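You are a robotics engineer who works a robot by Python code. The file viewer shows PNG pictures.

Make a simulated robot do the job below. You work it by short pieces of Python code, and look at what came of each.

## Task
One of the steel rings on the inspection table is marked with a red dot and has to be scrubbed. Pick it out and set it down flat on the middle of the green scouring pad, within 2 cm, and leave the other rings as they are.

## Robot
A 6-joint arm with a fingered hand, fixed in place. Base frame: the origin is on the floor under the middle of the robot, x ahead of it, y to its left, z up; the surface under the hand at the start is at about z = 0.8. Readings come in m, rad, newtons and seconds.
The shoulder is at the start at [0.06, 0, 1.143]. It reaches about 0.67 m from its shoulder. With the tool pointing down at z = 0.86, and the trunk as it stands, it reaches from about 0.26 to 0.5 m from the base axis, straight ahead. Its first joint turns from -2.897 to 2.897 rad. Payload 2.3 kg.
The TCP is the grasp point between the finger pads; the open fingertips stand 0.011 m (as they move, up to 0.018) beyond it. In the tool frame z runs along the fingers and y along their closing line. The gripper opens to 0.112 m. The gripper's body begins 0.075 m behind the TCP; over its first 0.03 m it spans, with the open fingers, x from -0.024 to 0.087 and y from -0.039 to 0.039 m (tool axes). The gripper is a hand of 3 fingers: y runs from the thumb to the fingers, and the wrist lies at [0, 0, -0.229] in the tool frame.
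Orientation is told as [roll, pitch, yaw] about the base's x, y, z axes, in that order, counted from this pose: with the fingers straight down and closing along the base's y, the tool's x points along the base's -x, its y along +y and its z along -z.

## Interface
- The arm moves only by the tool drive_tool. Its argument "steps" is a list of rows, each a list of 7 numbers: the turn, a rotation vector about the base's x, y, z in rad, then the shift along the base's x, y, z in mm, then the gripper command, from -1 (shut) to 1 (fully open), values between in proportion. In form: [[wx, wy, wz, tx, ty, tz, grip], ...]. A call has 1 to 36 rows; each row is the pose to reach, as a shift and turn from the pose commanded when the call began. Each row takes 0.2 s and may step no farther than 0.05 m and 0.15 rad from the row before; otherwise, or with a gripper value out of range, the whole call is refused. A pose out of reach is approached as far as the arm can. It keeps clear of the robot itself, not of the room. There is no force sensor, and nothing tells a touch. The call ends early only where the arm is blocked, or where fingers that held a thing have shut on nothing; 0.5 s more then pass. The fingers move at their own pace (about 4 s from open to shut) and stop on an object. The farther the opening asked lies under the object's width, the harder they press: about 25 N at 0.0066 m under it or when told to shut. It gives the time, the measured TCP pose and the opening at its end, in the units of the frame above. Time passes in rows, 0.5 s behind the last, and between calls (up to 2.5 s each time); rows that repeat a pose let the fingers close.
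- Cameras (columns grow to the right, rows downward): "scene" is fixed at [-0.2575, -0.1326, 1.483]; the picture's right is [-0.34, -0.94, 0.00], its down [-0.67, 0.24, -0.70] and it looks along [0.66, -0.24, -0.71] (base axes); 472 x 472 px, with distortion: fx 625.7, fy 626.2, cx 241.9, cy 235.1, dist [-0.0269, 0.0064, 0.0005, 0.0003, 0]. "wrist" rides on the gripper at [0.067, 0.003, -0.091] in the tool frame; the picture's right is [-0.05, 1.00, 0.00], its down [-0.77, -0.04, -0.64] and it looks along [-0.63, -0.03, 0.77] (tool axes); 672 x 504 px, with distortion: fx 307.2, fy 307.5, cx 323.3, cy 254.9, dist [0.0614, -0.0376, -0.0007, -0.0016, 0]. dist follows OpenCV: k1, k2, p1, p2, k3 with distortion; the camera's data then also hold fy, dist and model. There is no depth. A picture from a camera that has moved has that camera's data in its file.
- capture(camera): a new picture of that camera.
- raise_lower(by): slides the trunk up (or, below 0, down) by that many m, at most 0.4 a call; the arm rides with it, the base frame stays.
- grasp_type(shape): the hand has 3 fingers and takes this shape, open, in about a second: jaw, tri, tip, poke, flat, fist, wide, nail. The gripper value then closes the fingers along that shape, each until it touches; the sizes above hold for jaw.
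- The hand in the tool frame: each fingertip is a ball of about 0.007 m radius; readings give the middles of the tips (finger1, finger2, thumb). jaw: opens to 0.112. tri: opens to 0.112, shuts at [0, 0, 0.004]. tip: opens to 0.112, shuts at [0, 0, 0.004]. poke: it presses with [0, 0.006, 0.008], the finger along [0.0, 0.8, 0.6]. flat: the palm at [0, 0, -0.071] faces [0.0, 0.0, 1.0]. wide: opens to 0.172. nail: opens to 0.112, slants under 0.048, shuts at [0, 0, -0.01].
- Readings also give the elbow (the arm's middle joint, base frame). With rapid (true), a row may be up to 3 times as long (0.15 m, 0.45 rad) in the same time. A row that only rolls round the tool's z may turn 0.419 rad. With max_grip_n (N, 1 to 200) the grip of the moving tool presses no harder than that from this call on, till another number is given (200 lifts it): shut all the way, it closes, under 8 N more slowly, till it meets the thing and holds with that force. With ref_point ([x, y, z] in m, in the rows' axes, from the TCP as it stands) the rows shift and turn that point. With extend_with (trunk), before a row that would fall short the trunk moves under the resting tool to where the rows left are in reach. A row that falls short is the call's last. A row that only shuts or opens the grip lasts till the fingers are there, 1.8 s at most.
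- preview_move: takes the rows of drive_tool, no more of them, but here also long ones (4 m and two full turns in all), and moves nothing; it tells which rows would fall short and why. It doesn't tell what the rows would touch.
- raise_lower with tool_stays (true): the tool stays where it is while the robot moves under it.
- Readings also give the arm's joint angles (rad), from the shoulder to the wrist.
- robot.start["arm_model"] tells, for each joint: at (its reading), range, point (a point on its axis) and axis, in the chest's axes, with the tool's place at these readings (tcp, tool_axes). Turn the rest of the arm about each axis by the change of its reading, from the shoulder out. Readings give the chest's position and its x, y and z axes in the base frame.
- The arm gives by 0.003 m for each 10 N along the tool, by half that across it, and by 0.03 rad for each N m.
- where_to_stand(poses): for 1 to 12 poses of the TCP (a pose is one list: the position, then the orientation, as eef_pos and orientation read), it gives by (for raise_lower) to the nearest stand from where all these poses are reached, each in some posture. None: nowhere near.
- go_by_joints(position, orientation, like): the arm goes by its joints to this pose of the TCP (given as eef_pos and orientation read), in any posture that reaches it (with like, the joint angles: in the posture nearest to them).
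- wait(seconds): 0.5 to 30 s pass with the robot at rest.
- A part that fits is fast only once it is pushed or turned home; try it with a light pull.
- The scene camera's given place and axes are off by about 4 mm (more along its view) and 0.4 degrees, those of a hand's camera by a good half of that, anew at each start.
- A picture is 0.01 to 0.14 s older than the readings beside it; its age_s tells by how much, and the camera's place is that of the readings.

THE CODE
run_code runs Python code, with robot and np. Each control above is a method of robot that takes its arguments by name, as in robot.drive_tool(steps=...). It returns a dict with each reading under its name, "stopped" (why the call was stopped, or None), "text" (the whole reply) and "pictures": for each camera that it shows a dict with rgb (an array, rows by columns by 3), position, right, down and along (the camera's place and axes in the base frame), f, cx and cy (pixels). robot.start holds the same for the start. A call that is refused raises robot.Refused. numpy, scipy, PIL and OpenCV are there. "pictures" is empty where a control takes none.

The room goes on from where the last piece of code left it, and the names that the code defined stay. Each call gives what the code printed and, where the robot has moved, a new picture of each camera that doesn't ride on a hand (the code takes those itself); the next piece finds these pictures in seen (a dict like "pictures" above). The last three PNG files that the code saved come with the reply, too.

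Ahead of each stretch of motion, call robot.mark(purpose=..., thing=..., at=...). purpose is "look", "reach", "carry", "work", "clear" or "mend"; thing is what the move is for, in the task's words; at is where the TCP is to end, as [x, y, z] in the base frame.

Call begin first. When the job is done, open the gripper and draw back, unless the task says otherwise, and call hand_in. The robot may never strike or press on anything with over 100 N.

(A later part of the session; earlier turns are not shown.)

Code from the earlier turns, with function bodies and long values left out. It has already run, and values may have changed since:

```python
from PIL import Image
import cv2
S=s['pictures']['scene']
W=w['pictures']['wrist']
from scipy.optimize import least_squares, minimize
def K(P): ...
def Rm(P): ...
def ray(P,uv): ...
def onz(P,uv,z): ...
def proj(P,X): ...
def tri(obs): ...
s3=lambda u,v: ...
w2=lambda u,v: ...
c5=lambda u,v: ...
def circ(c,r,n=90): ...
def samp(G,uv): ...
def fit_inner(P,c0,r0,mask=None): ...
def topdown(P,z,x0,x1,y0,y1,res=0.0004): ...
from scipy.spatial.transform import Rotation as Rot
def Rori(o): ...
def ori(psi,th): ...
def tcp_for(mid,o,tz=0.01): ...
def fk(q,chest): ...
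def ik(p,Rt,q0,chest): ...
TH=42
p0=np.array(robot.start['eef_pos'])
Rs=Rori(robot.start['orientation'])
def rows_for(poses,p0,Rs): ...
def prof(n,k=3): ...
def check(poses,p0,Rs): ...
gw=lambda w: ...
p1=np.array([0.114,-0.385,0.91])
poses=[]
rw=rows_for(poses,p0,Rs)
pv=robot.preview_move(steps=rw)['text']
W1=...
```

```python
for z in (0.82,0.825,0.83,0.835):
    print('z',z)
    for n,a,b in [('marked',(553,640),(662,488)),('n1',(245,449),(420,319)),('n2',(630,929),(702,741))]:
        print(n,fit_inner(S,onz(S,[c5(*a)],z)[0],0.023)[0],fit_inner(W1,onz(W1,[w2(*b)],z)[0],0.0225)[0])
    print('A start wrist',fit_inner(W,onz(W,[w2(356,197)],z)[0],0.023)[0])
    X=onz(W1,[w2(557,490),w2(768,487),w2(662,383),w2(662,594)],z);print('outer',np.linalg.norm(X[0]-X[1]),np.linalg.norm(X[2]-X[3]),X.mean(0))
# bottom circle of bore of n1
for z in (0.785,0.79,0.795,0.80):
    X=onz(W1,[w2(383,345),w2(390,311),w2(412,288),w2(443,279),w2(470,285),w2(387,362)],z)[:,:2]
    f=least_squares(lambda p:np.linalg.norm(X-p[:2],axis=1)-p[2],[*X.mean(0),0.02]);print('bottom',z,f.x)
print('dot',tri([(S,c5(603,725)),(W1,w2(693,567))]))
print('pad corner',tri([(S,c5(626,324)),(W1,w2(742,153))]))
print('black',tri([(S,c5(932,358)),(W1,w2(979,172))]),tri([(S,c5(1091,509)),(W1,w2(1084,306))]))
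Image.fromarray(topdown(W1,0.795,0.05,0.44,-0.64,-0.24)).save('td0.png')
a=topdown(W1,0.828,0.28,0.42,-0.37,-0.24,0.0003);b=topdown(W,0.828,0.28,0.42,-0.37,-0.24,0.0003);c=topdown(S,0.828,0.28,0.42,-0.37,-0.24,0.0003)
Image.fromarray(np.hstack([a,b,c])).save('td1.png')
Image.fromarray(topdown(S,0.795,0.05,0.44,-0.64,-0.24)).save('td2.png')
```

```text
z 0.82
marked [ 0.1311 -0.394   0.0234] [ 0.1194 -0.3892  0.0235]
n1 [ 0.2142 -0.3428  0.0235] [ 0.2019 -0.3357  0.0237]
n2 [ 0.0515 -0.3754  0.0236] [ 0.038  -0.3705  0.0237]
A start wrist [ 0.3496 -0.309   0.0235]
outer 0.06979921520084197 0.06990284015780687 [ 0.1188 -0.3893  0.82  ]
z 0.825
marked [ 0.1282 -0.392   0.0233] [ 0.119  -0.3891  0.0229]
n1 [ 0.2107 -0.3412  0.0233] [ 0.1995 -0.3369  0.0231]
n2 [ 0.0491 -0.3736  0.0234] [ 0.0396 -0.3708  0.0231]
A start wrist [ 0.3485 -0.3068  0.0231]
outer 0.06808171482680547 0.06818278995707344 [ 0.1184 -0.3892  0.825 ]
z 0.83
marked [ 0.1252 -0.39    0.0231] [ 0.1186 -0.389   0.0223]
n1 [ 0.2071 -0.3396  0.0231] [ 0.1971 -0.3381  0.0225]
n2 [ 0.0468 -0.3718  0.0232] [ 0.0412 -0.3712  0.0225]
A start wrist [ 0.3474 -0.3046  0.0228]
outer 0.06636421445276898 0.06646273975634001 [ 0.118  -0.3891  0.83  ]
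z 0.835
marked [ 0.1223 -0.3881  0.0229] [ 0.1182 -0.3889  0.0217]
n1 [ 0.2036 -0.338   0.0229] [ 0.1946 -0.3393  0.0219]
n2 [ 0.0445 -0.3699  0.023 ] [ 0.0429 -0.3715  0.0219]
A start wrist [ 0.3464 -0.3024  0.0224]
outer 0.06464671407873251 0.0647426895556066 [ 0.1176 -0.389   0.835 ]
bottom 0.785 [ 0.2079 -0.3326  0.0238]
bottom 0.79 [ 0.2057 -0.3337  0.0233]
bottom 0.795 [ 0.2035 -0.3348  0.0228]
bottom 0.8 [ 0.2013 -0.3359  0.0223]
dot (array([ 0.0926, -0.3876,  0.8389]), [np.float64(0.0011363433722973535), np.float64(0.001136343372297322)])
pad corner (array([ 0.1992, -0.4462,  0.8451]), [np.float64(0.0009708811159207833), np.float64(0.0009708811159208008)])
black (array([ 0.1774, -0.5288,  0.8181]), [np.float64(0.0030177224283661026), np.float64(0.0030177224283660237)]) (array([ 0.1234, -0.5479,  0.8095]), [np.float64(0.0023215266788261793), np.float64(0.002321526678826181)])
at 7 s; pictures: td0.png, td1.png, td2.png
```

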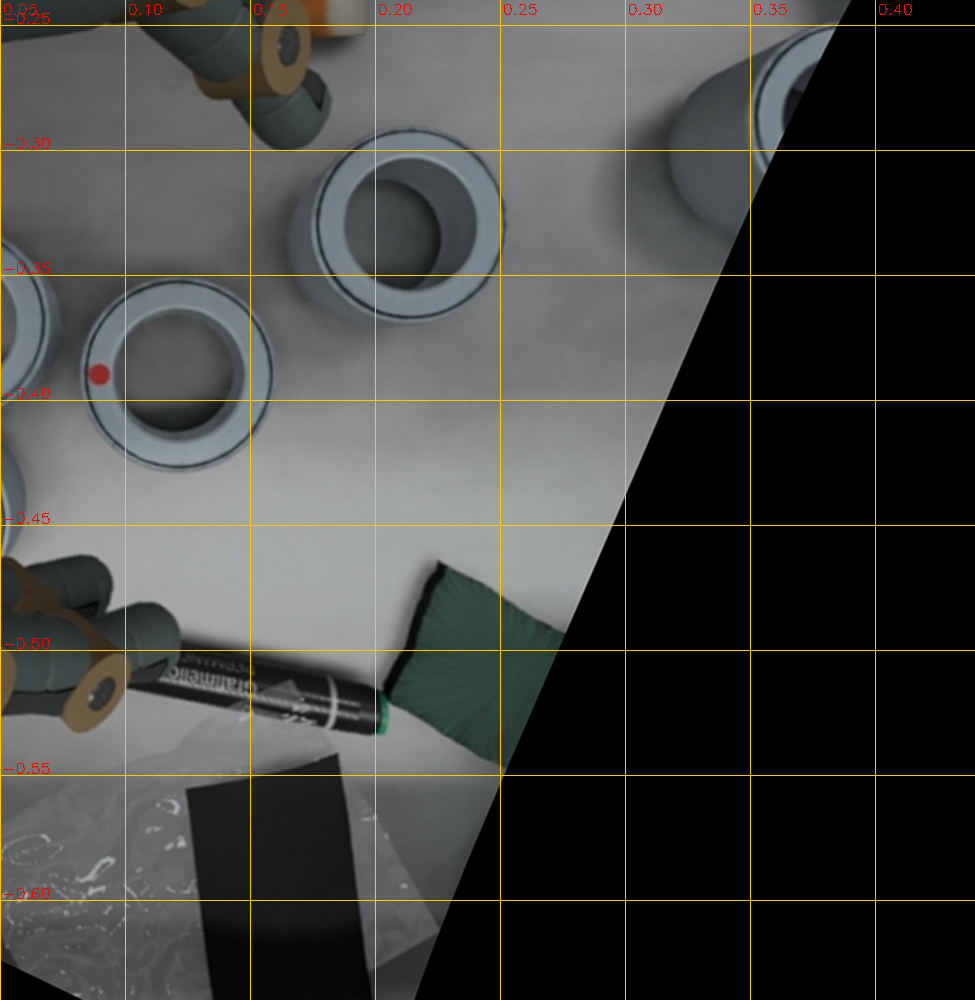

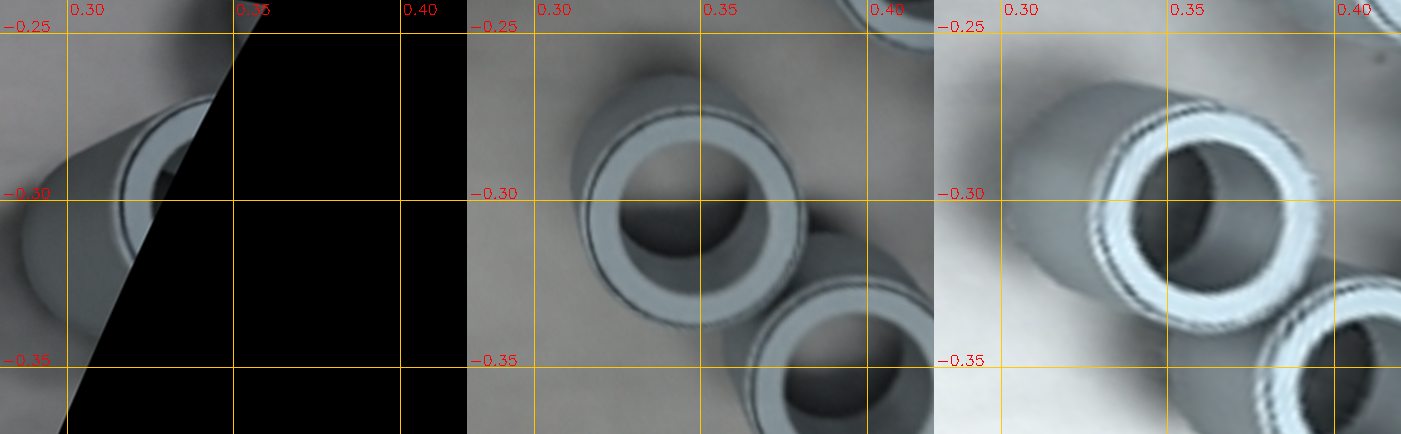

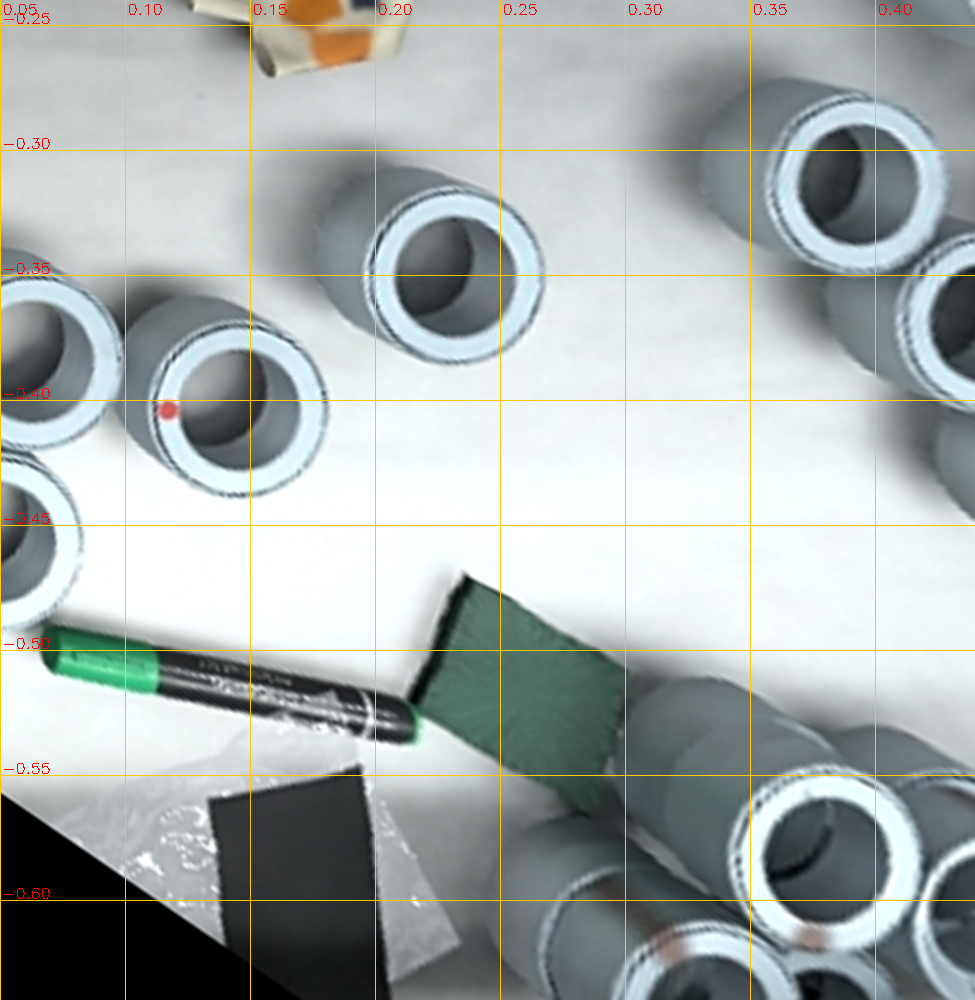

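```python
robot.mark(purpose='reach',thing='steel ring with the red dot',at=[0.116,-0.388,0.816])
r=robot.raise_lower(by=-0.07);print(r['text'])
c=robot.capture(camera='wrist');W2=c['pictures']['wrist']
print({k:v for k,v in W2.items() if k!='rgb'})
for z in (0.82,0.825,0.83,0.835):
    print(z,fit_inner(W1,[0.1185,-0.389,z],0.0225)[0],fit_inner(W2,[0.1185,-0.389,z],0.0225)[0],fit_inner(W1,onz(W1,[w2(420,319)],z)[0],0.0225)[0],fit_inner(W2,onz(W2,proj(W2,[0.198,-0.3376,0.827]),z)[0],0.0225)[0])
Ct=np.array([[-0.05,1,0],[-0.77,-0.04,-0.64],[-0.63,-0.03,0.77]])
def tips_overlay(P,rd,name):
    R=Rori(rd['orientation']);t=P['position']-R@np.array([0.067,0.003,-0.091])
    im=cv2.resize(P['rgb'],None,fx=2,fy=2,interpolation=cv2.INTER_CUBIC)
    for f in rd['fingertips']+[[0,0,0.004]]:
        X=t+R@np.array(f);uv=proj(P,X)[0]*2+.5;rad=0.007/np.dot(X-P['position'],P['along'])*P['f']*2
        cv2.circle(im,(int(round(uv[0])),int(round(uv[1]))),int(rad),(255,255,0),1)
    Image.fromarray(im).save(name);return t
print('tcp by camera',tips_overlay(W2,r,'w.png'))
```

```text
t: 8.8
eef_pos: [0.116, -0.3862, 0.8421]
orientation: [0.002, 0.732, 2.792]
grip_width: 0.0942
shape: jaw
fingertips: [[0.01, 0.054, 0.0046], [-0.0096, 0.0544, 0.0049], [0.0, -0.0545, 0.0027]]
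joint angles: [1.826, 0.984, 0.0, 1.604, 0.84, 0.983, -1.054]
elbow: [0.0103, -0.2008, 1.1746]
trunk travel left (down, up): [-0.428, 0.162]
chest position: [-0.0003, -0.0005, 1.0739]
chest axes: [[1.0, 0.0, 0.0014], [0.0, 1.0, 0.0001], [-0.0014, -0.0001, 1.0]]
{'position': array([ 0.1037, -0.3836,  0.9529]), 'right': array([-0.3751, -0.9265, -0.0305]), 'down': array([-0.9256,  0.3762, -0.0429]), 'along': array([ 0.0513,  0.0122, -0.9986]), 'f': 307.2, 'cx': 323.3, 'cy': 254.9, 'fy': 307.5, 'dist': array([ 0.0614, -0.0376, -0.0007, -0.0016,  0.    ]), 'model': 'radial', 'age_s': 0.025}
0.82 [ 0.1194 -0.3892  0.0235] [ 0.1196 -0.388   0.0239] [ 0.2019 -0.3357  0.0237] [ 0.2037 -0.3338  0.0241]
0.825 [ 0.119  -0.3891  0.0229] [ 0.119  -0.3879  0.023 ] [ 0.1995 -0.3369  0.0231] [ 0.2    -0.3356  0.0232]
0.83 [ 0.1186 -0.389   0.0223] [ 0.1184 -0.3877  0.0221] [ 0.1971 -0.3381  0.0225] [ 0.1962 -0.3375  0.0223]
0.835 [ 0.1182 -0.3889  0.0218] [ 0.1178 -0.3875  0.0212] [ 0.1946 -0.3393  0.0219] [ 0.1925 -0.3394  0.0214]
tcp by camera [ 0.115  -0.3847  0.8404]
at 9 s; pictures: scene, w.png
```

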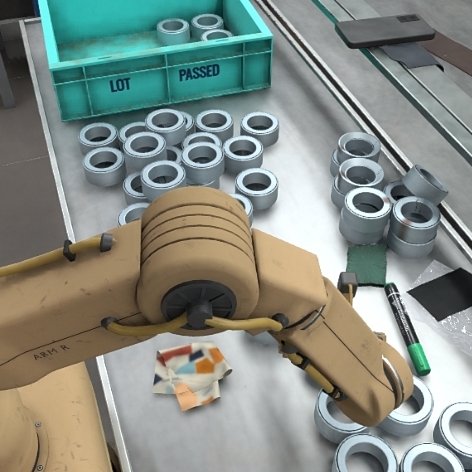

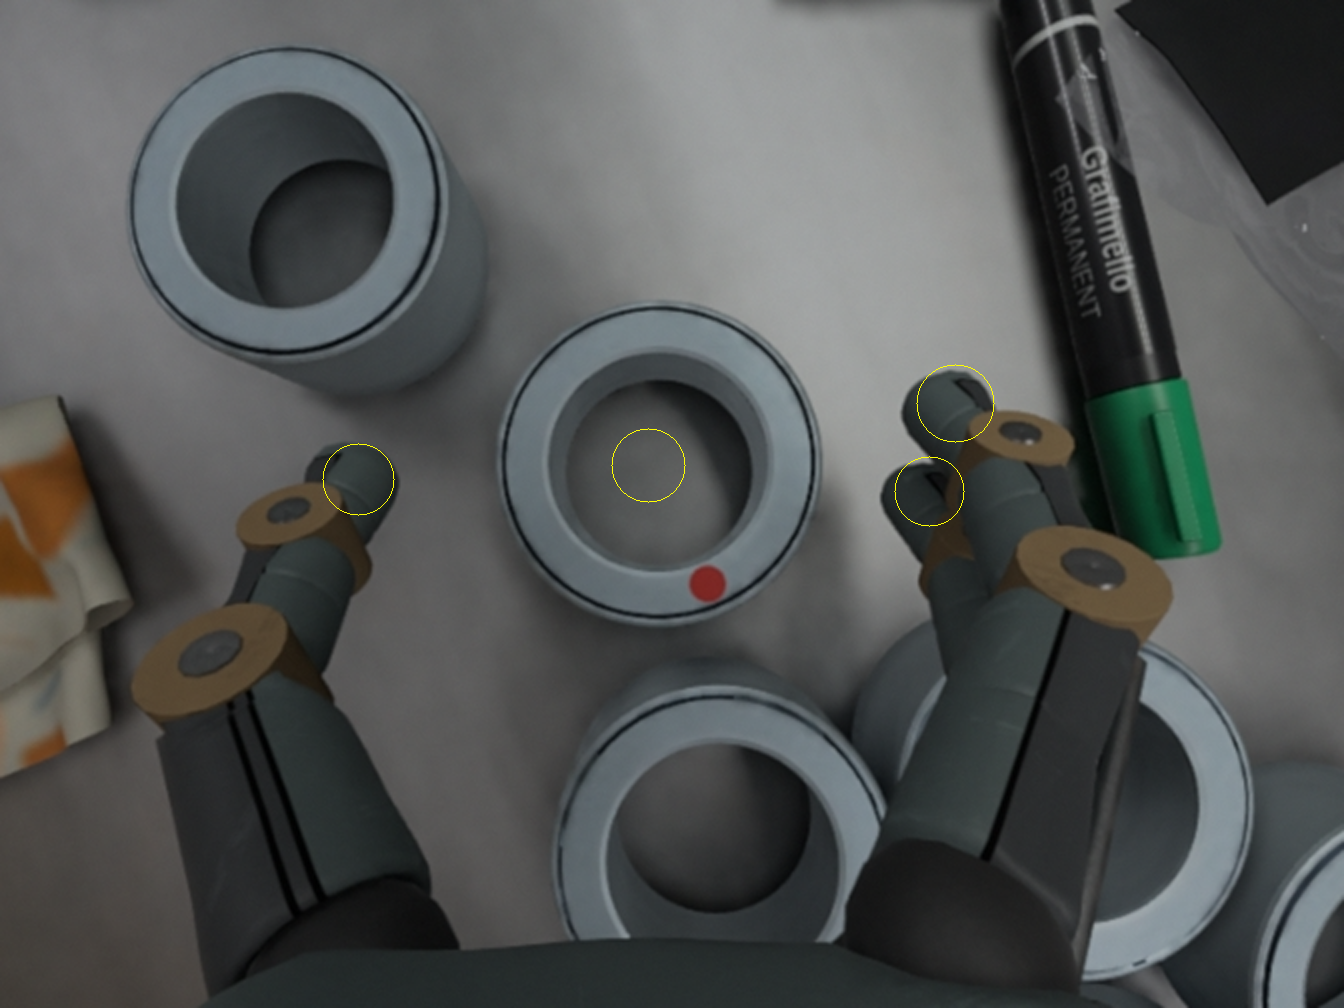

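```python
d=np.array([1.5,-3.0,-24.5])
rw=[[0,0,0,*map(float,d*[min(1,u*1.5),min(1,u*1.5),u]),gw(0.094-0.010*u)] for u in (0.25,0.6,0.87,1.0)]
rw+=[[0,0,0,*map(float,d),-1]]
r=robot.drive_tool(steps=rw);print(r['text'])
W3=robot.capture(camera='wrist')['pictures']['wrist']
t3=tips_overlay(W3,r,'w.png');r3=r;print('tcp by camera',t3)
print(fit_inner(W3,[0.1188,-0.388,0.8265],0.0227))
```

```text
t: 11.8
eef_pos: [0.1177, -0.3898, 0.817]
orientation: [0.009, 0.733, 2.796]
grip_width: 0.0596
shape: jaw
fingertips: [[0.0099, 0.0384, 0.0036], [-0.0098, 0.038, 0.0041], [0.0005, -0.0368, 0.0035]]
joint angles: [1.819, 1.073, 0.0, 1.552, 0.89, 0.955, -1.096]
elbow: [0.0086, -0.209, 1.1554]
joints allow a turn about the tool's z of: [4.014, -1.92]
trunk travel left (down, up): [-0.428, 0.162]
chest position: [-0.0004, -0.0003, 1.074]
chest axes: [[1.0, 0.0, 0.0015], [0.0, 1.0, -0.0001], [-0.0015, 0.0001, 1.0]]
tcp by camera [ 0.1174 -0.389   0.8171]
(array([ 0.1188, -0.3895,  0.0228]), np.float64(6.1222907302105085))
at 12 s; pictures: scene, w.png
```

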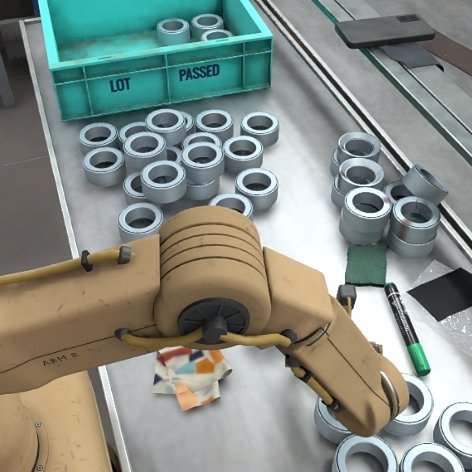

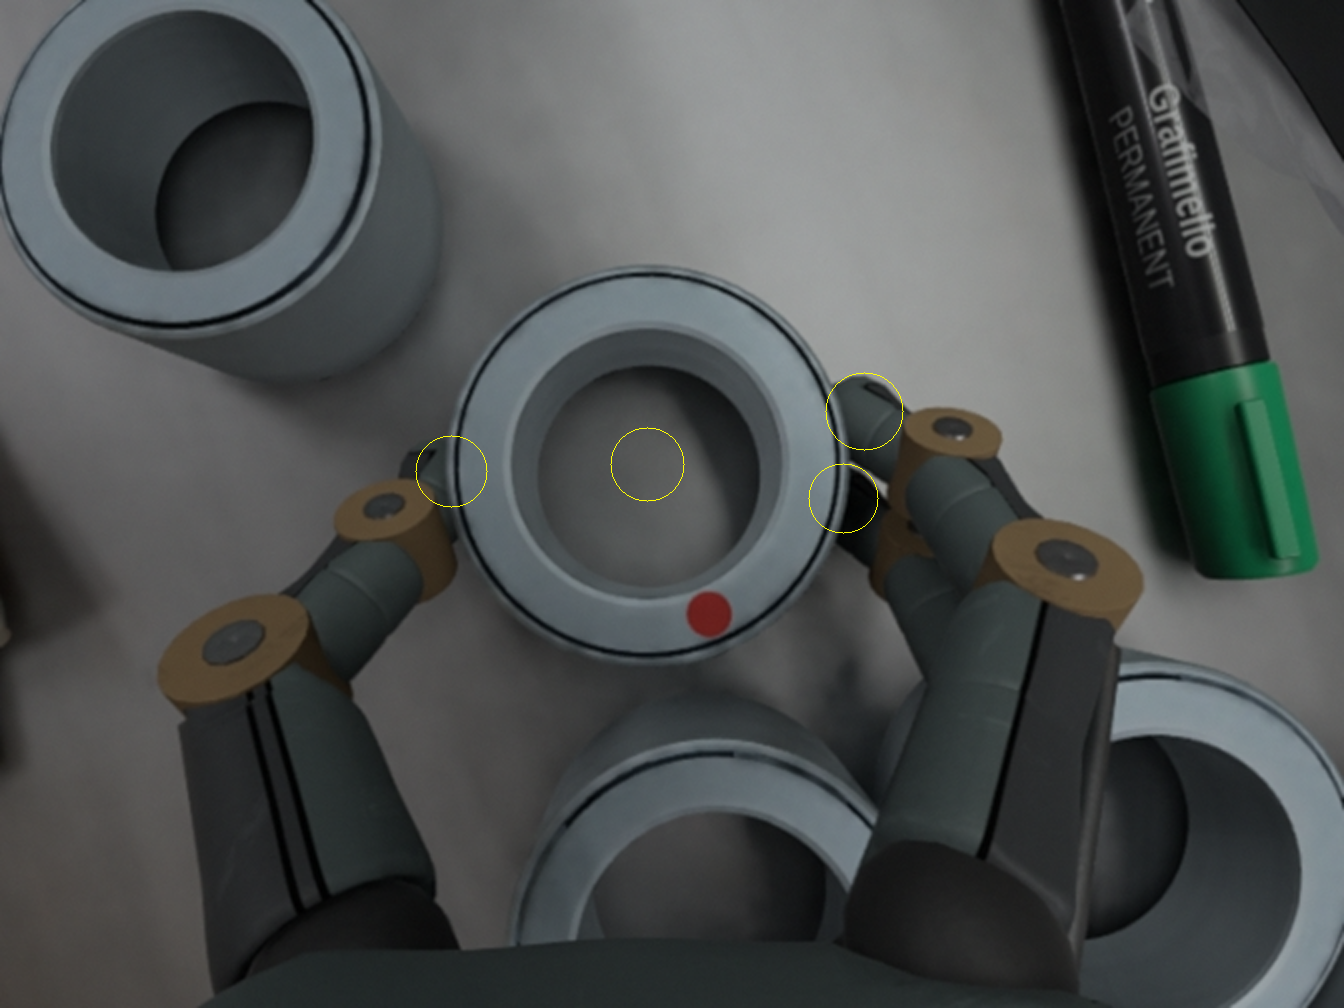

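```python
D=np.array([0.235-0.1188,-0.501+0.3895])*1000
zs=[4,12,23,34,43,48,50,50,50,49,47,44,41,38,36]
us=[0,0,0,0.015,0.06,0.14,0.25,0.38,0.51,0.64,0.76,0.86,0.935,0.98,1]
rw=[[0,0,float(np.radians(-14)*u),float(D[0]*u),float(D[1]*u),z,-1] for u,z in zip(us,zs)]
pv=robot.preview_move(steps=rw+[[0,0,float(np.radians(-14)),float(D[0]+16),float(D[1]-12),2,-1]])['text'];print(pv)
if pv.startswith('every row'):
    robot.mark(purpose='carry',thing='steel ring with the red dot, to the green scouring pad',at=[0.243,-0.508,0.822])
    r=robot.drive_tool(steps=rw);print(r['text'])
    W4=robot.capture(camera='wrist')['pictures']['wrist']
    t4=tips_overlay(W4,r,'w.png');r4=r;print('tcp by camera',t4)
    print(fit_inner(W4,t4+[0.0014,-0.0005,0.0094],0.0227))
```

```text
every row is in reach
fingertips at the last pose, as now bent (base frame): [[0.236, -0.549, 0.822], [0.224, -0.541, 0.809], [0.271, -0.482, 0.816]]
t: 15.7
eef_pos: [0.2344, -0.5002, 0.8516]
orientation: [-0.005, 0.738, 2.544]
grip_width: 0.0595
shape: jaw
fingertips: [[0.0101, 0.037, 0.0041], [-0.0098, 0.038, 0.0041], [0.0005, -0.0368, 0.0035]]
joint angles: [1.459, 1.243, 0.0, 0.946, 0.766, 0.778, -0.197]
elbow: [0.0821, -0.2251, 1.1178]
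joints allow a turn about the tool's z of: [3.142, -2.793]
trunk travel left (down, up): [-0.428, 0.162]
chest position: [-0.0017, -0.0023, 1.0719]
chest axes: [[1.0, 0.0, 0.0008], [0.0, 1.0, 0.0008], [-0.0008, -0.0008, 1.0]]
tcp by camera [ 0.2333 -0.4994  0.851 ]
(array([ 0.2344, -0.4999,  0.0227]), np.float64(9.138143542843261))
at 16 s; pictures: scene, w.png
```

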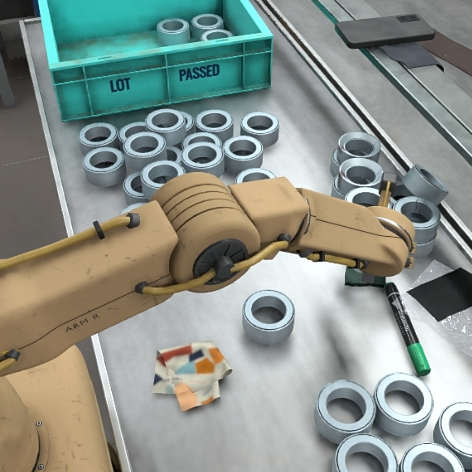

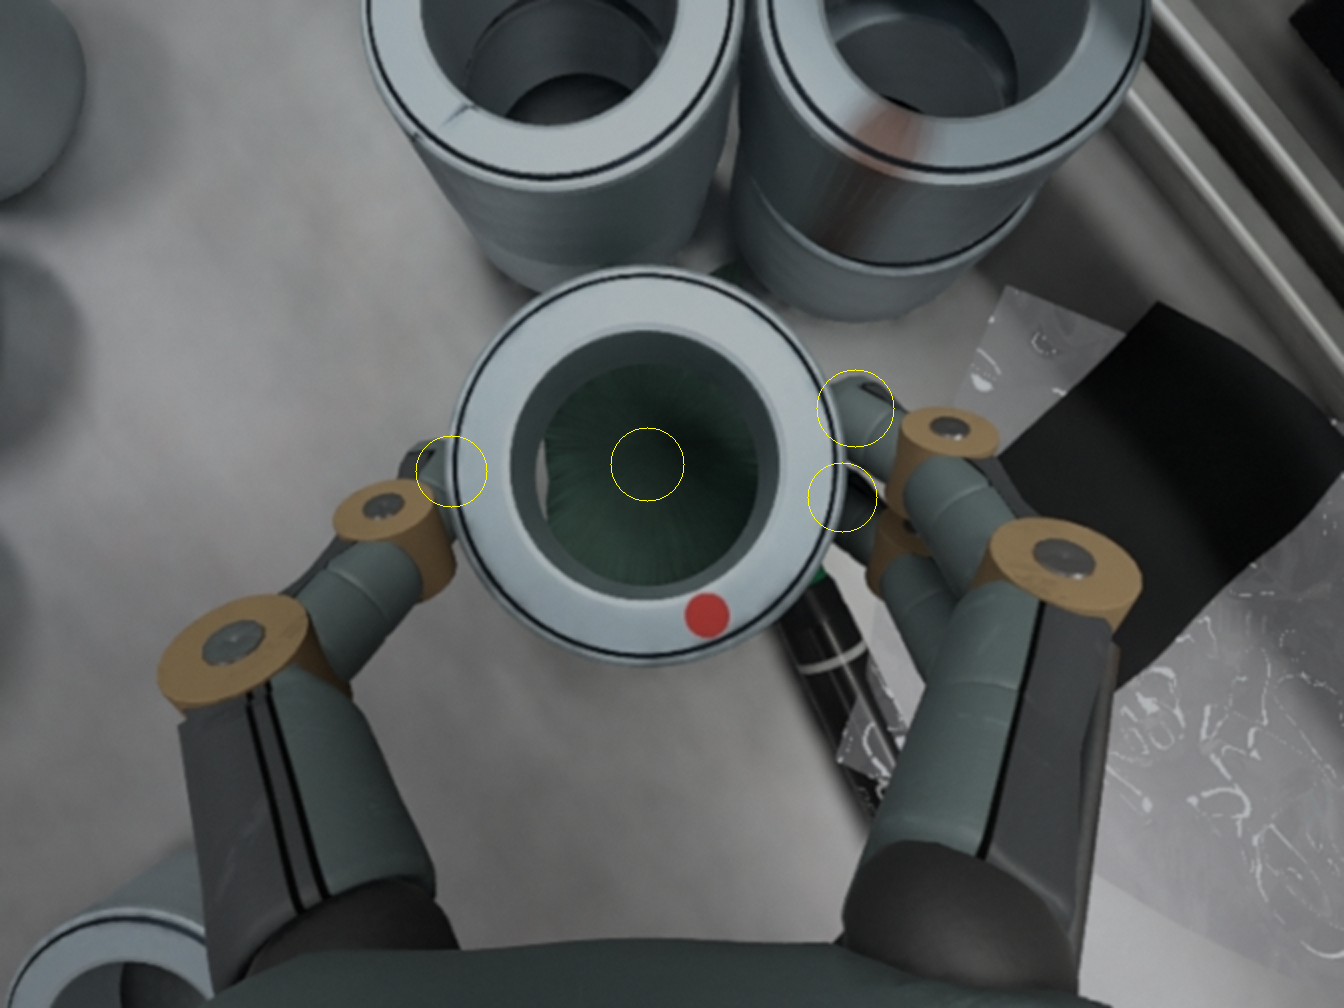

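```python
def cfit(P,pts,z,r=None):
    X=onz(P,[w2(*p) for p in pts],z)[:,:2]
    if r is None:
        return least_squares(lambda p:np.linalg.norm(X-p[:2],axis=1)-p[2],[*(X.mean(0)+[0.015,-0.015]),0.03]).x
    return least_squares(lambda p:np.linalg.norm(X-p[:2],axis=1)-r,X.mean(0)+[0.015,-0.015]).x
print('held',cfit(W4,[(447,465),(846,465),(646,265),(646,665)],0.8595))
for z in (0.855,0.858):
    print('stack1 top',cfit(W4,[(362,20),(385,100),(450,163),(550,190),(640,168),(715,100),(743,10)],z))
    print('stack2 top',cfit(W4,[(757,10),(790,95),(860,158),(960,185),(1060,158),(1130,90)],z))
print('stack1 bot',cfit(W4,[(487,256),(505,275),(530,289),(668,262),(693,238)],0.796,0.033))
print('stack2 bot',cfit(W4,[(748,268),(790,305),(860,321),(920,306),(965,272)],0.796,0.033))
print('marker end',onz(W4,[w2(826,573)],0.803),onz(W1,[w2(897,153),w2(918,137),w2(942,137)],0.803))
print('pad far corner',onz(W4,[w2(740,262)],0.799),'left edge',onz(W4,[w2(546,480)],0.799))
print('pad near corners',onz(W1,[w2(744,143),w2(904,144)],0.799),'bottom',onz(W1,[w2(742,154),w2(830,153)],0.794),'top',onz(W1,[w2(830,140)],0.799),'middle',onz(W1,[w2(836,50)],0.799))
def bright(P):
    Q=dict(P);Q['rgb']=(255*(P['rgb']/255.)**0.55).astype(np.uint8);return Q
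a=topdown(bright(W4),0.799,0.17,0.33,-0.60,-0.44,0.00025);b=topdown(bright(W1),0.799,0.17,0.33,-0.60,-0.44,0.00025)
Image.fromarray(np.hstack([a,b])).save('td0.png')
Image.fromarray(bright(W1)['rgb'][0:110,355:495]).resize((1120,880),Image.LANCZOS).save('td1.png')
g=S['rgb'].astype(int);m=((g[...,1]-g[...,0])>14)&(g[...,1]<150)&(g[...,1]>45);mm=np.zeros_like(m);mm[244:284,344:387]=1;v,u=np.nonzero(m&mm)
print('scene pad mean',onz(S,np.c_[u,v],0.799).mean(0),'near corners',onz(S,[c5(627,315),c5(827,321)],0.799))
```

```text
held [ 0.2345 -0.5002  0.0338]
stack1 top [ 0.3125 -0.536   0.0347]
stack2 top [ 0.2702 -0.5946  0.0352]
stack1 top [ 0.31   -0.5348  0.0337]
stack2 top [ 0.2689 -0.5918  0.0343]
stack1 bot [ 0.3149 -0.5348]
stack2 bot [ 0.2651 -0.5912]
marker end [[ 0.191  -0.5235  0.803 ]] [[ 0.1992 -0.5121  0.803 ]
 [ 0.2016 -0.5211  0.803 ]
 [ 0.1982 -0.5287  0.803 ]]
pad far corner [[ 0.2706 -0.5554  0.799 ]] left edge [[ 0.254  -0.4786  0.799 ]]
pad near corners [[ 0.2264 -0.4652  0.799 ]
 [ 0.203  -0.518   0.799 ]] bottom [[ 0.2256 -0.4648  0.794 ]
 [ 0.213  -0.4949  0.794 ]] top [[ 0.215  -0.4943  0.799 ]] middle [[ 0.2448 -0.5089  0.799 ]]
scene pad mean [ 0.2565 -0.5148  0.799 ] near corners [[ 0.2358 -0.4699  0.799 ]
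 [ 0.2141 -0.5225  0.799 ]]
at 16 s; pictures: td0.png, td1.png
```

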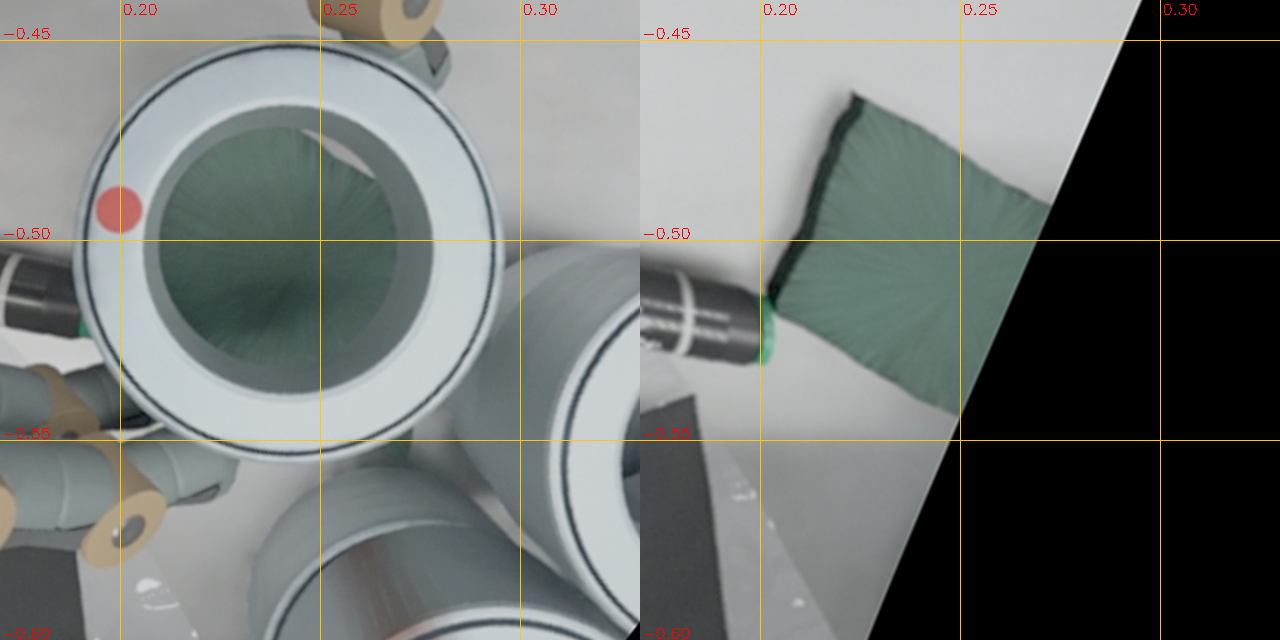

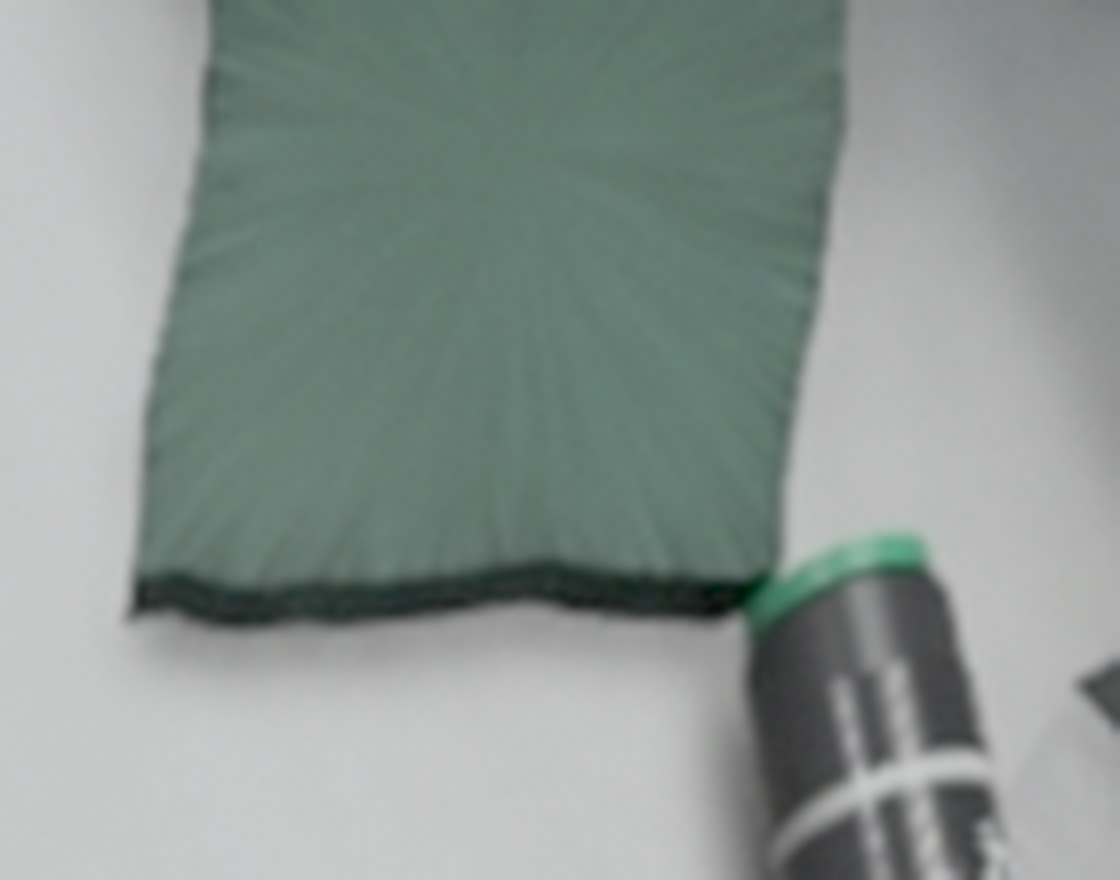

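```python
dx,dy=6.5,-6.5
rw=[[0,0,0,dx*u,dy*u,z,-1] for u,z in [(0.25,-3),(0.6,-9),(0.88,-16),(1,-22),(1,-26),(1,-28.7),(1,-30.7)]]
robot.mark(purpose='carry',thing='steel ring with the red dot, onto the green scouring pad',at=[0.241,-0.507,0.823])
r=robot.drive_tool(steps=rw);print(r['text'])
W5=robot.capture(camera='wrist')['pictures']['wrist']
t5=tips_overlay(bright(W5),r,'w.png');r5=r;print('tcp by camera',t5)
print(fit_inner(W5,t5+[0.0014,-0.0005,0.0094],0.0227))
```

```text
t: 17.4
eef_pos: [0.2393, -0.5053, 0.8219]
orientation: [-0.005, 0.738, 2.544]
grip_width: 0.0595
shape: jaw
fingertips: [[0.0101, 0.037, 0.0041], [-0.0098, 0.038, 0.0041], [0.0005, -0.0368, 0.0035]]
joint angles: [1.447, 1.395, 0.0, 0.766, 0.737, 0.787, -0.155]
elbow: [0.0883, -0.2283, 1.0849]
joints allow a turn about the tool's z of: [3.142, -2.793]
trunk travel left (down, up): [-0.428, 0.162]
chest position: [-0.0018, -0.0019, 1.072]
chest axes: [[1.0, 0.0, 0.0009], [0.0, 1.0, 0.0005], [-0.0009, -0.0005, 1.0]]
tcp by camera [ 0.2392 -0.5047  0.8213]
(array([ 0.2405, -0.505 ,  0.0227]), np.float64(9.083731280023295))
at 17 s; pictures: scene, w.png
```

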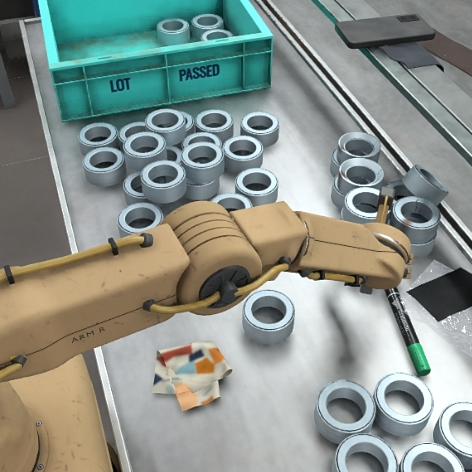

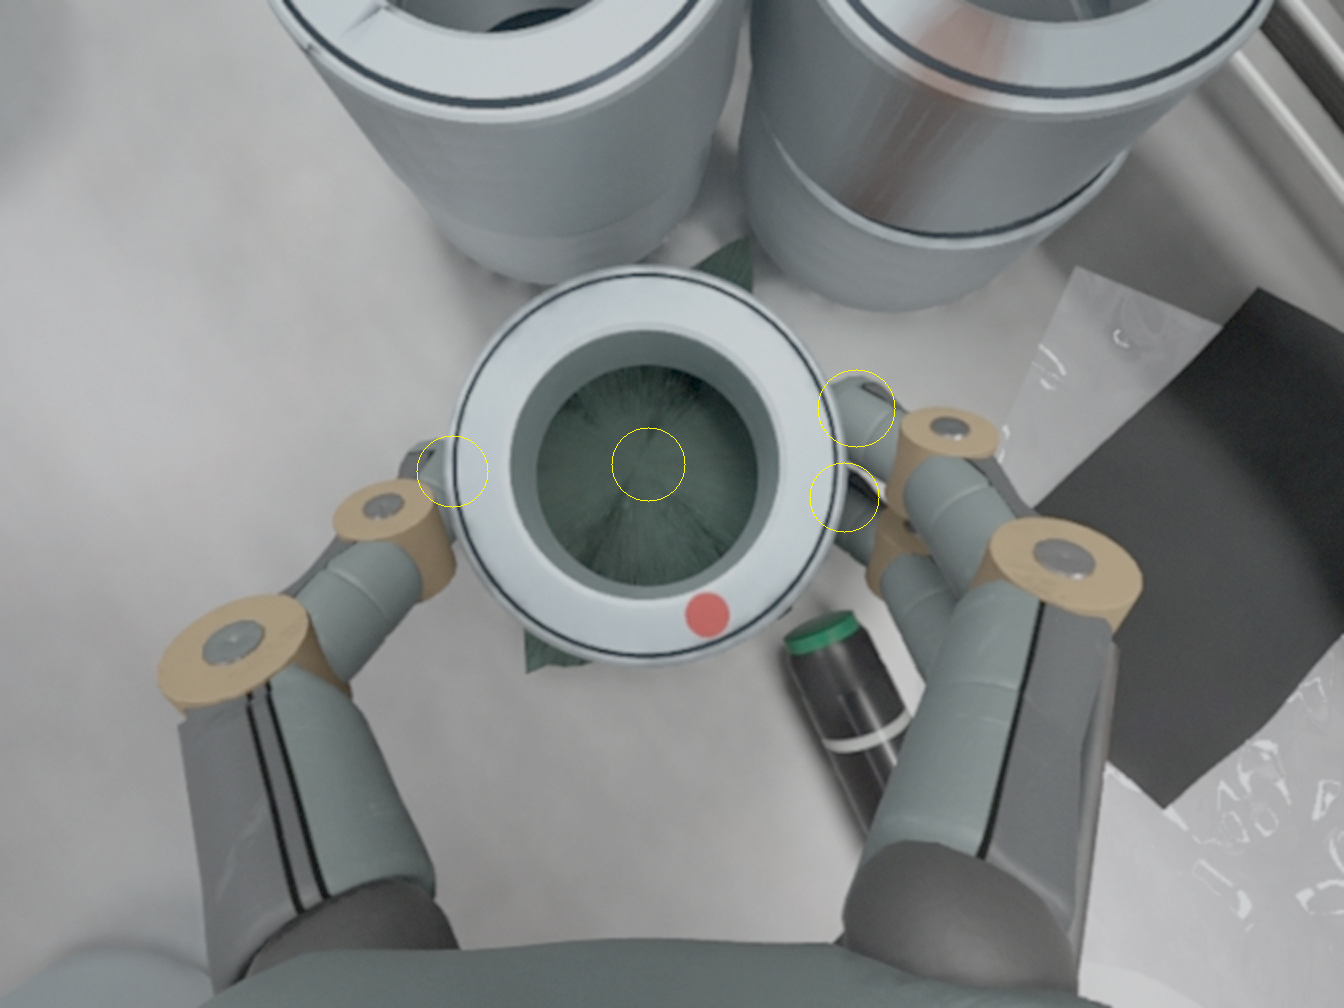

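```python
robot.mark(purpose='clear',thing='steel ring with the red dot',at=[0.195,-0.46,0.95])
rw=[[0,0,0,0,0,-1.3,-1],[0,0,0,0,0,-1.3,gw(0.082)]]
for x,y,z,w_ in [(0,0,5,0.082),(-1,1,17,0.082),(-4,3,35,0.085),(-11,10,57,0.09),(-20,19,80,0.095),(-30,29,101,0.10),(-39,38,118,0.106),(-45,45,128,0.112)]:
    rw.append([0,0,0,x,y,z,min(1,gw(w_))])
r=robot.drive_tool(steps=rw);print(r['text'])
W6=robot.capture(camera='wrist')['pictures']['wrist'];S6=robot.capture(camera='scene')['pictures']['scene']
Image.fromarray(bright(W6)['rgb']).resize((1344,1008),Image.LANCZOS).save('w.png')
Image.fromarray(np.hstack([S['rgb'],S6['rgb']])).resize((1888,944),Image.LANCZOS).save('s.png')
print('ring',fit_inner(W6,[0.2405,-0.506,0.831],0.0227))
Image.fromarray(topdown(bright(W6),0.799,0.17,0.33,-0.60,-0.44,0.0002)).save('td0.png')
```

```text
t: 21.4
eef_pos: [0.1939, -0.4594, 0.9478]
orientation: [-0.005, 0.738, 2.546]
grip_width: 0.1118
shape: jaw
fingertips: [[0.01, 0.063, 0.0049], [-0.0099, 0.063, 0.0042], [0.0004, -0.0629, 0.0032]]
joint angles: [1.55, 0.787, 0.0, 1.389, 0.73, 0.86, -0.272]
elbow: [0.0645, -0.1832, 1.2146]
joints allow a turn about the tool's z of: [3.142, -2.618]
trunk travel left (down, up): [-0.428, 0.162]
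chest position: [-0.0007, -0.0007, 1.0742]
chest axes: [[1.0, 0.0, 0.0012], [0.0, 1.0, 0.0002], [-0.0012, -0.0002, 1.0]]
ring (array([ 0.2384, -0.5043,  0.0224]), np.float64(9.930318721175269))
at 21 s; pictures: scene, w.png, s.png, td0.png
```

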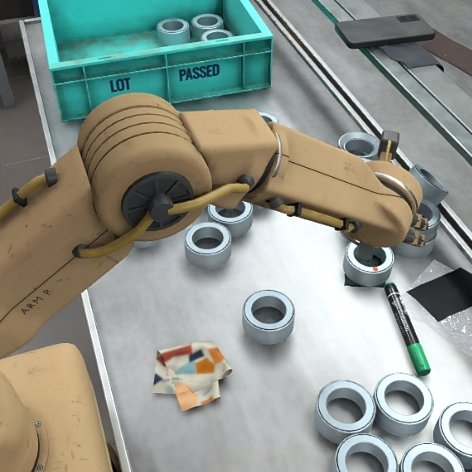

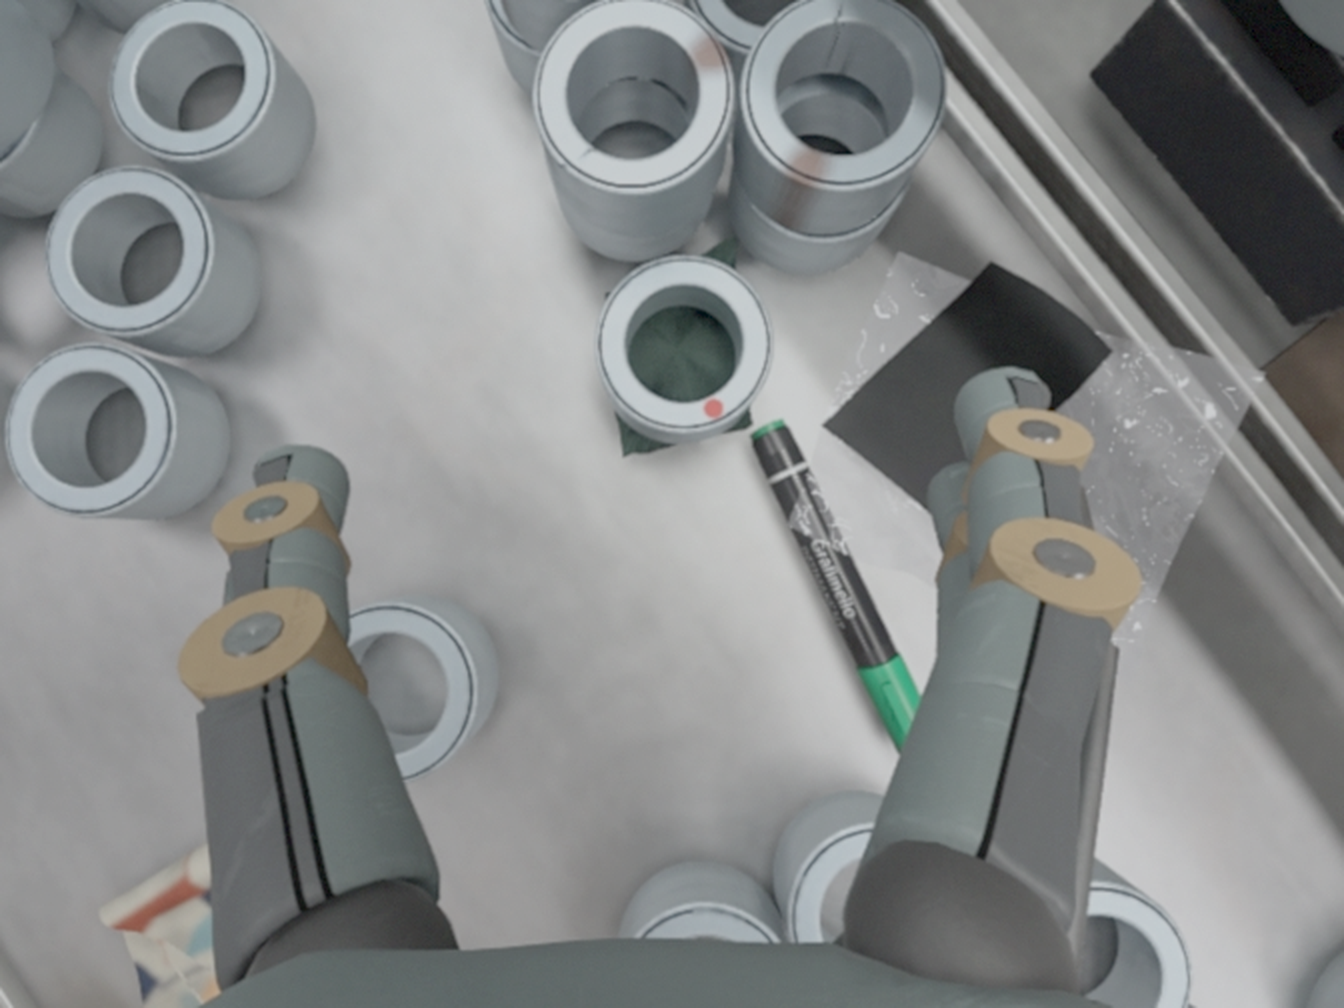

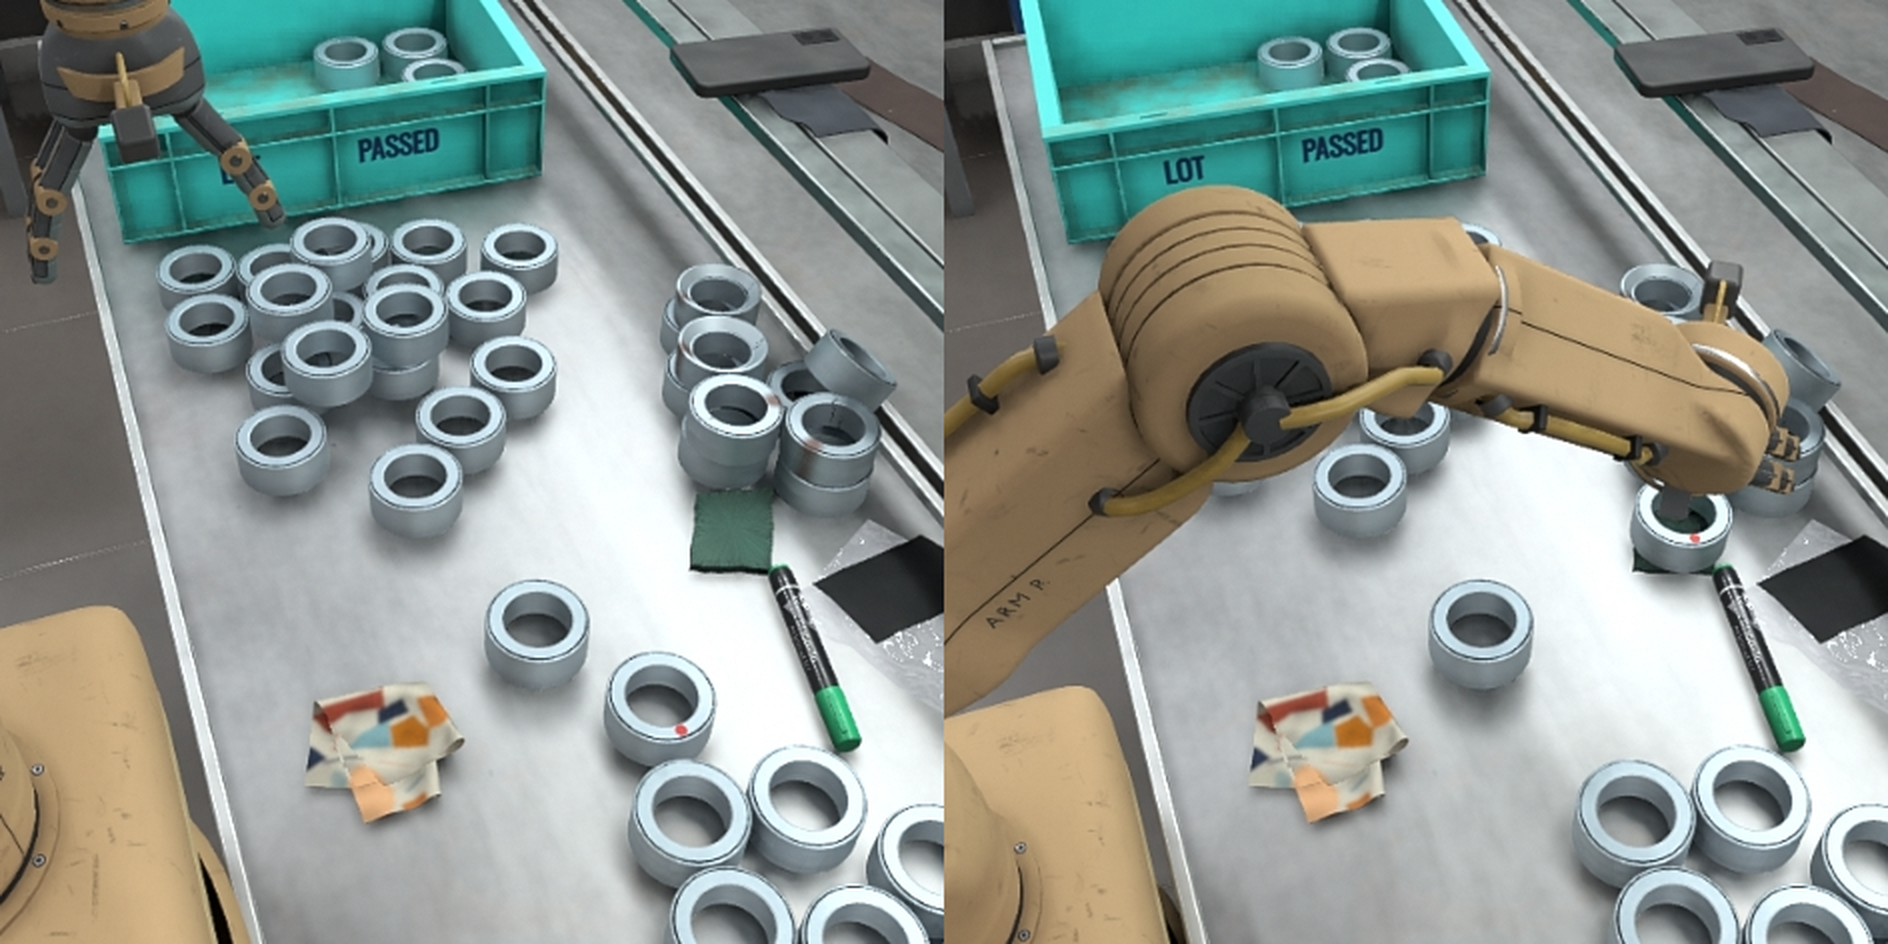

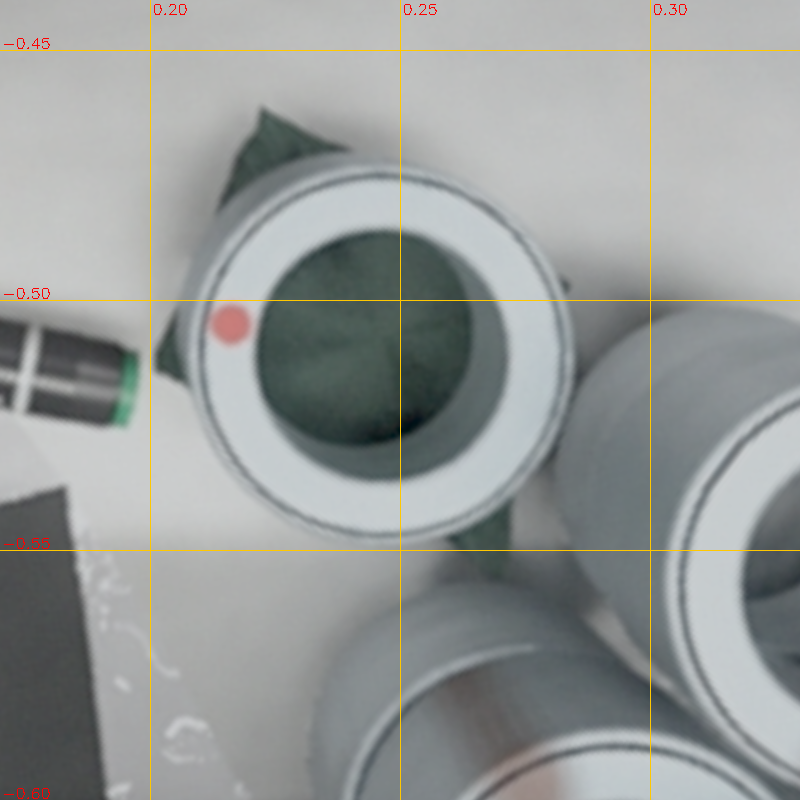

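Request:
hand_in()

```text
Handed in.
```

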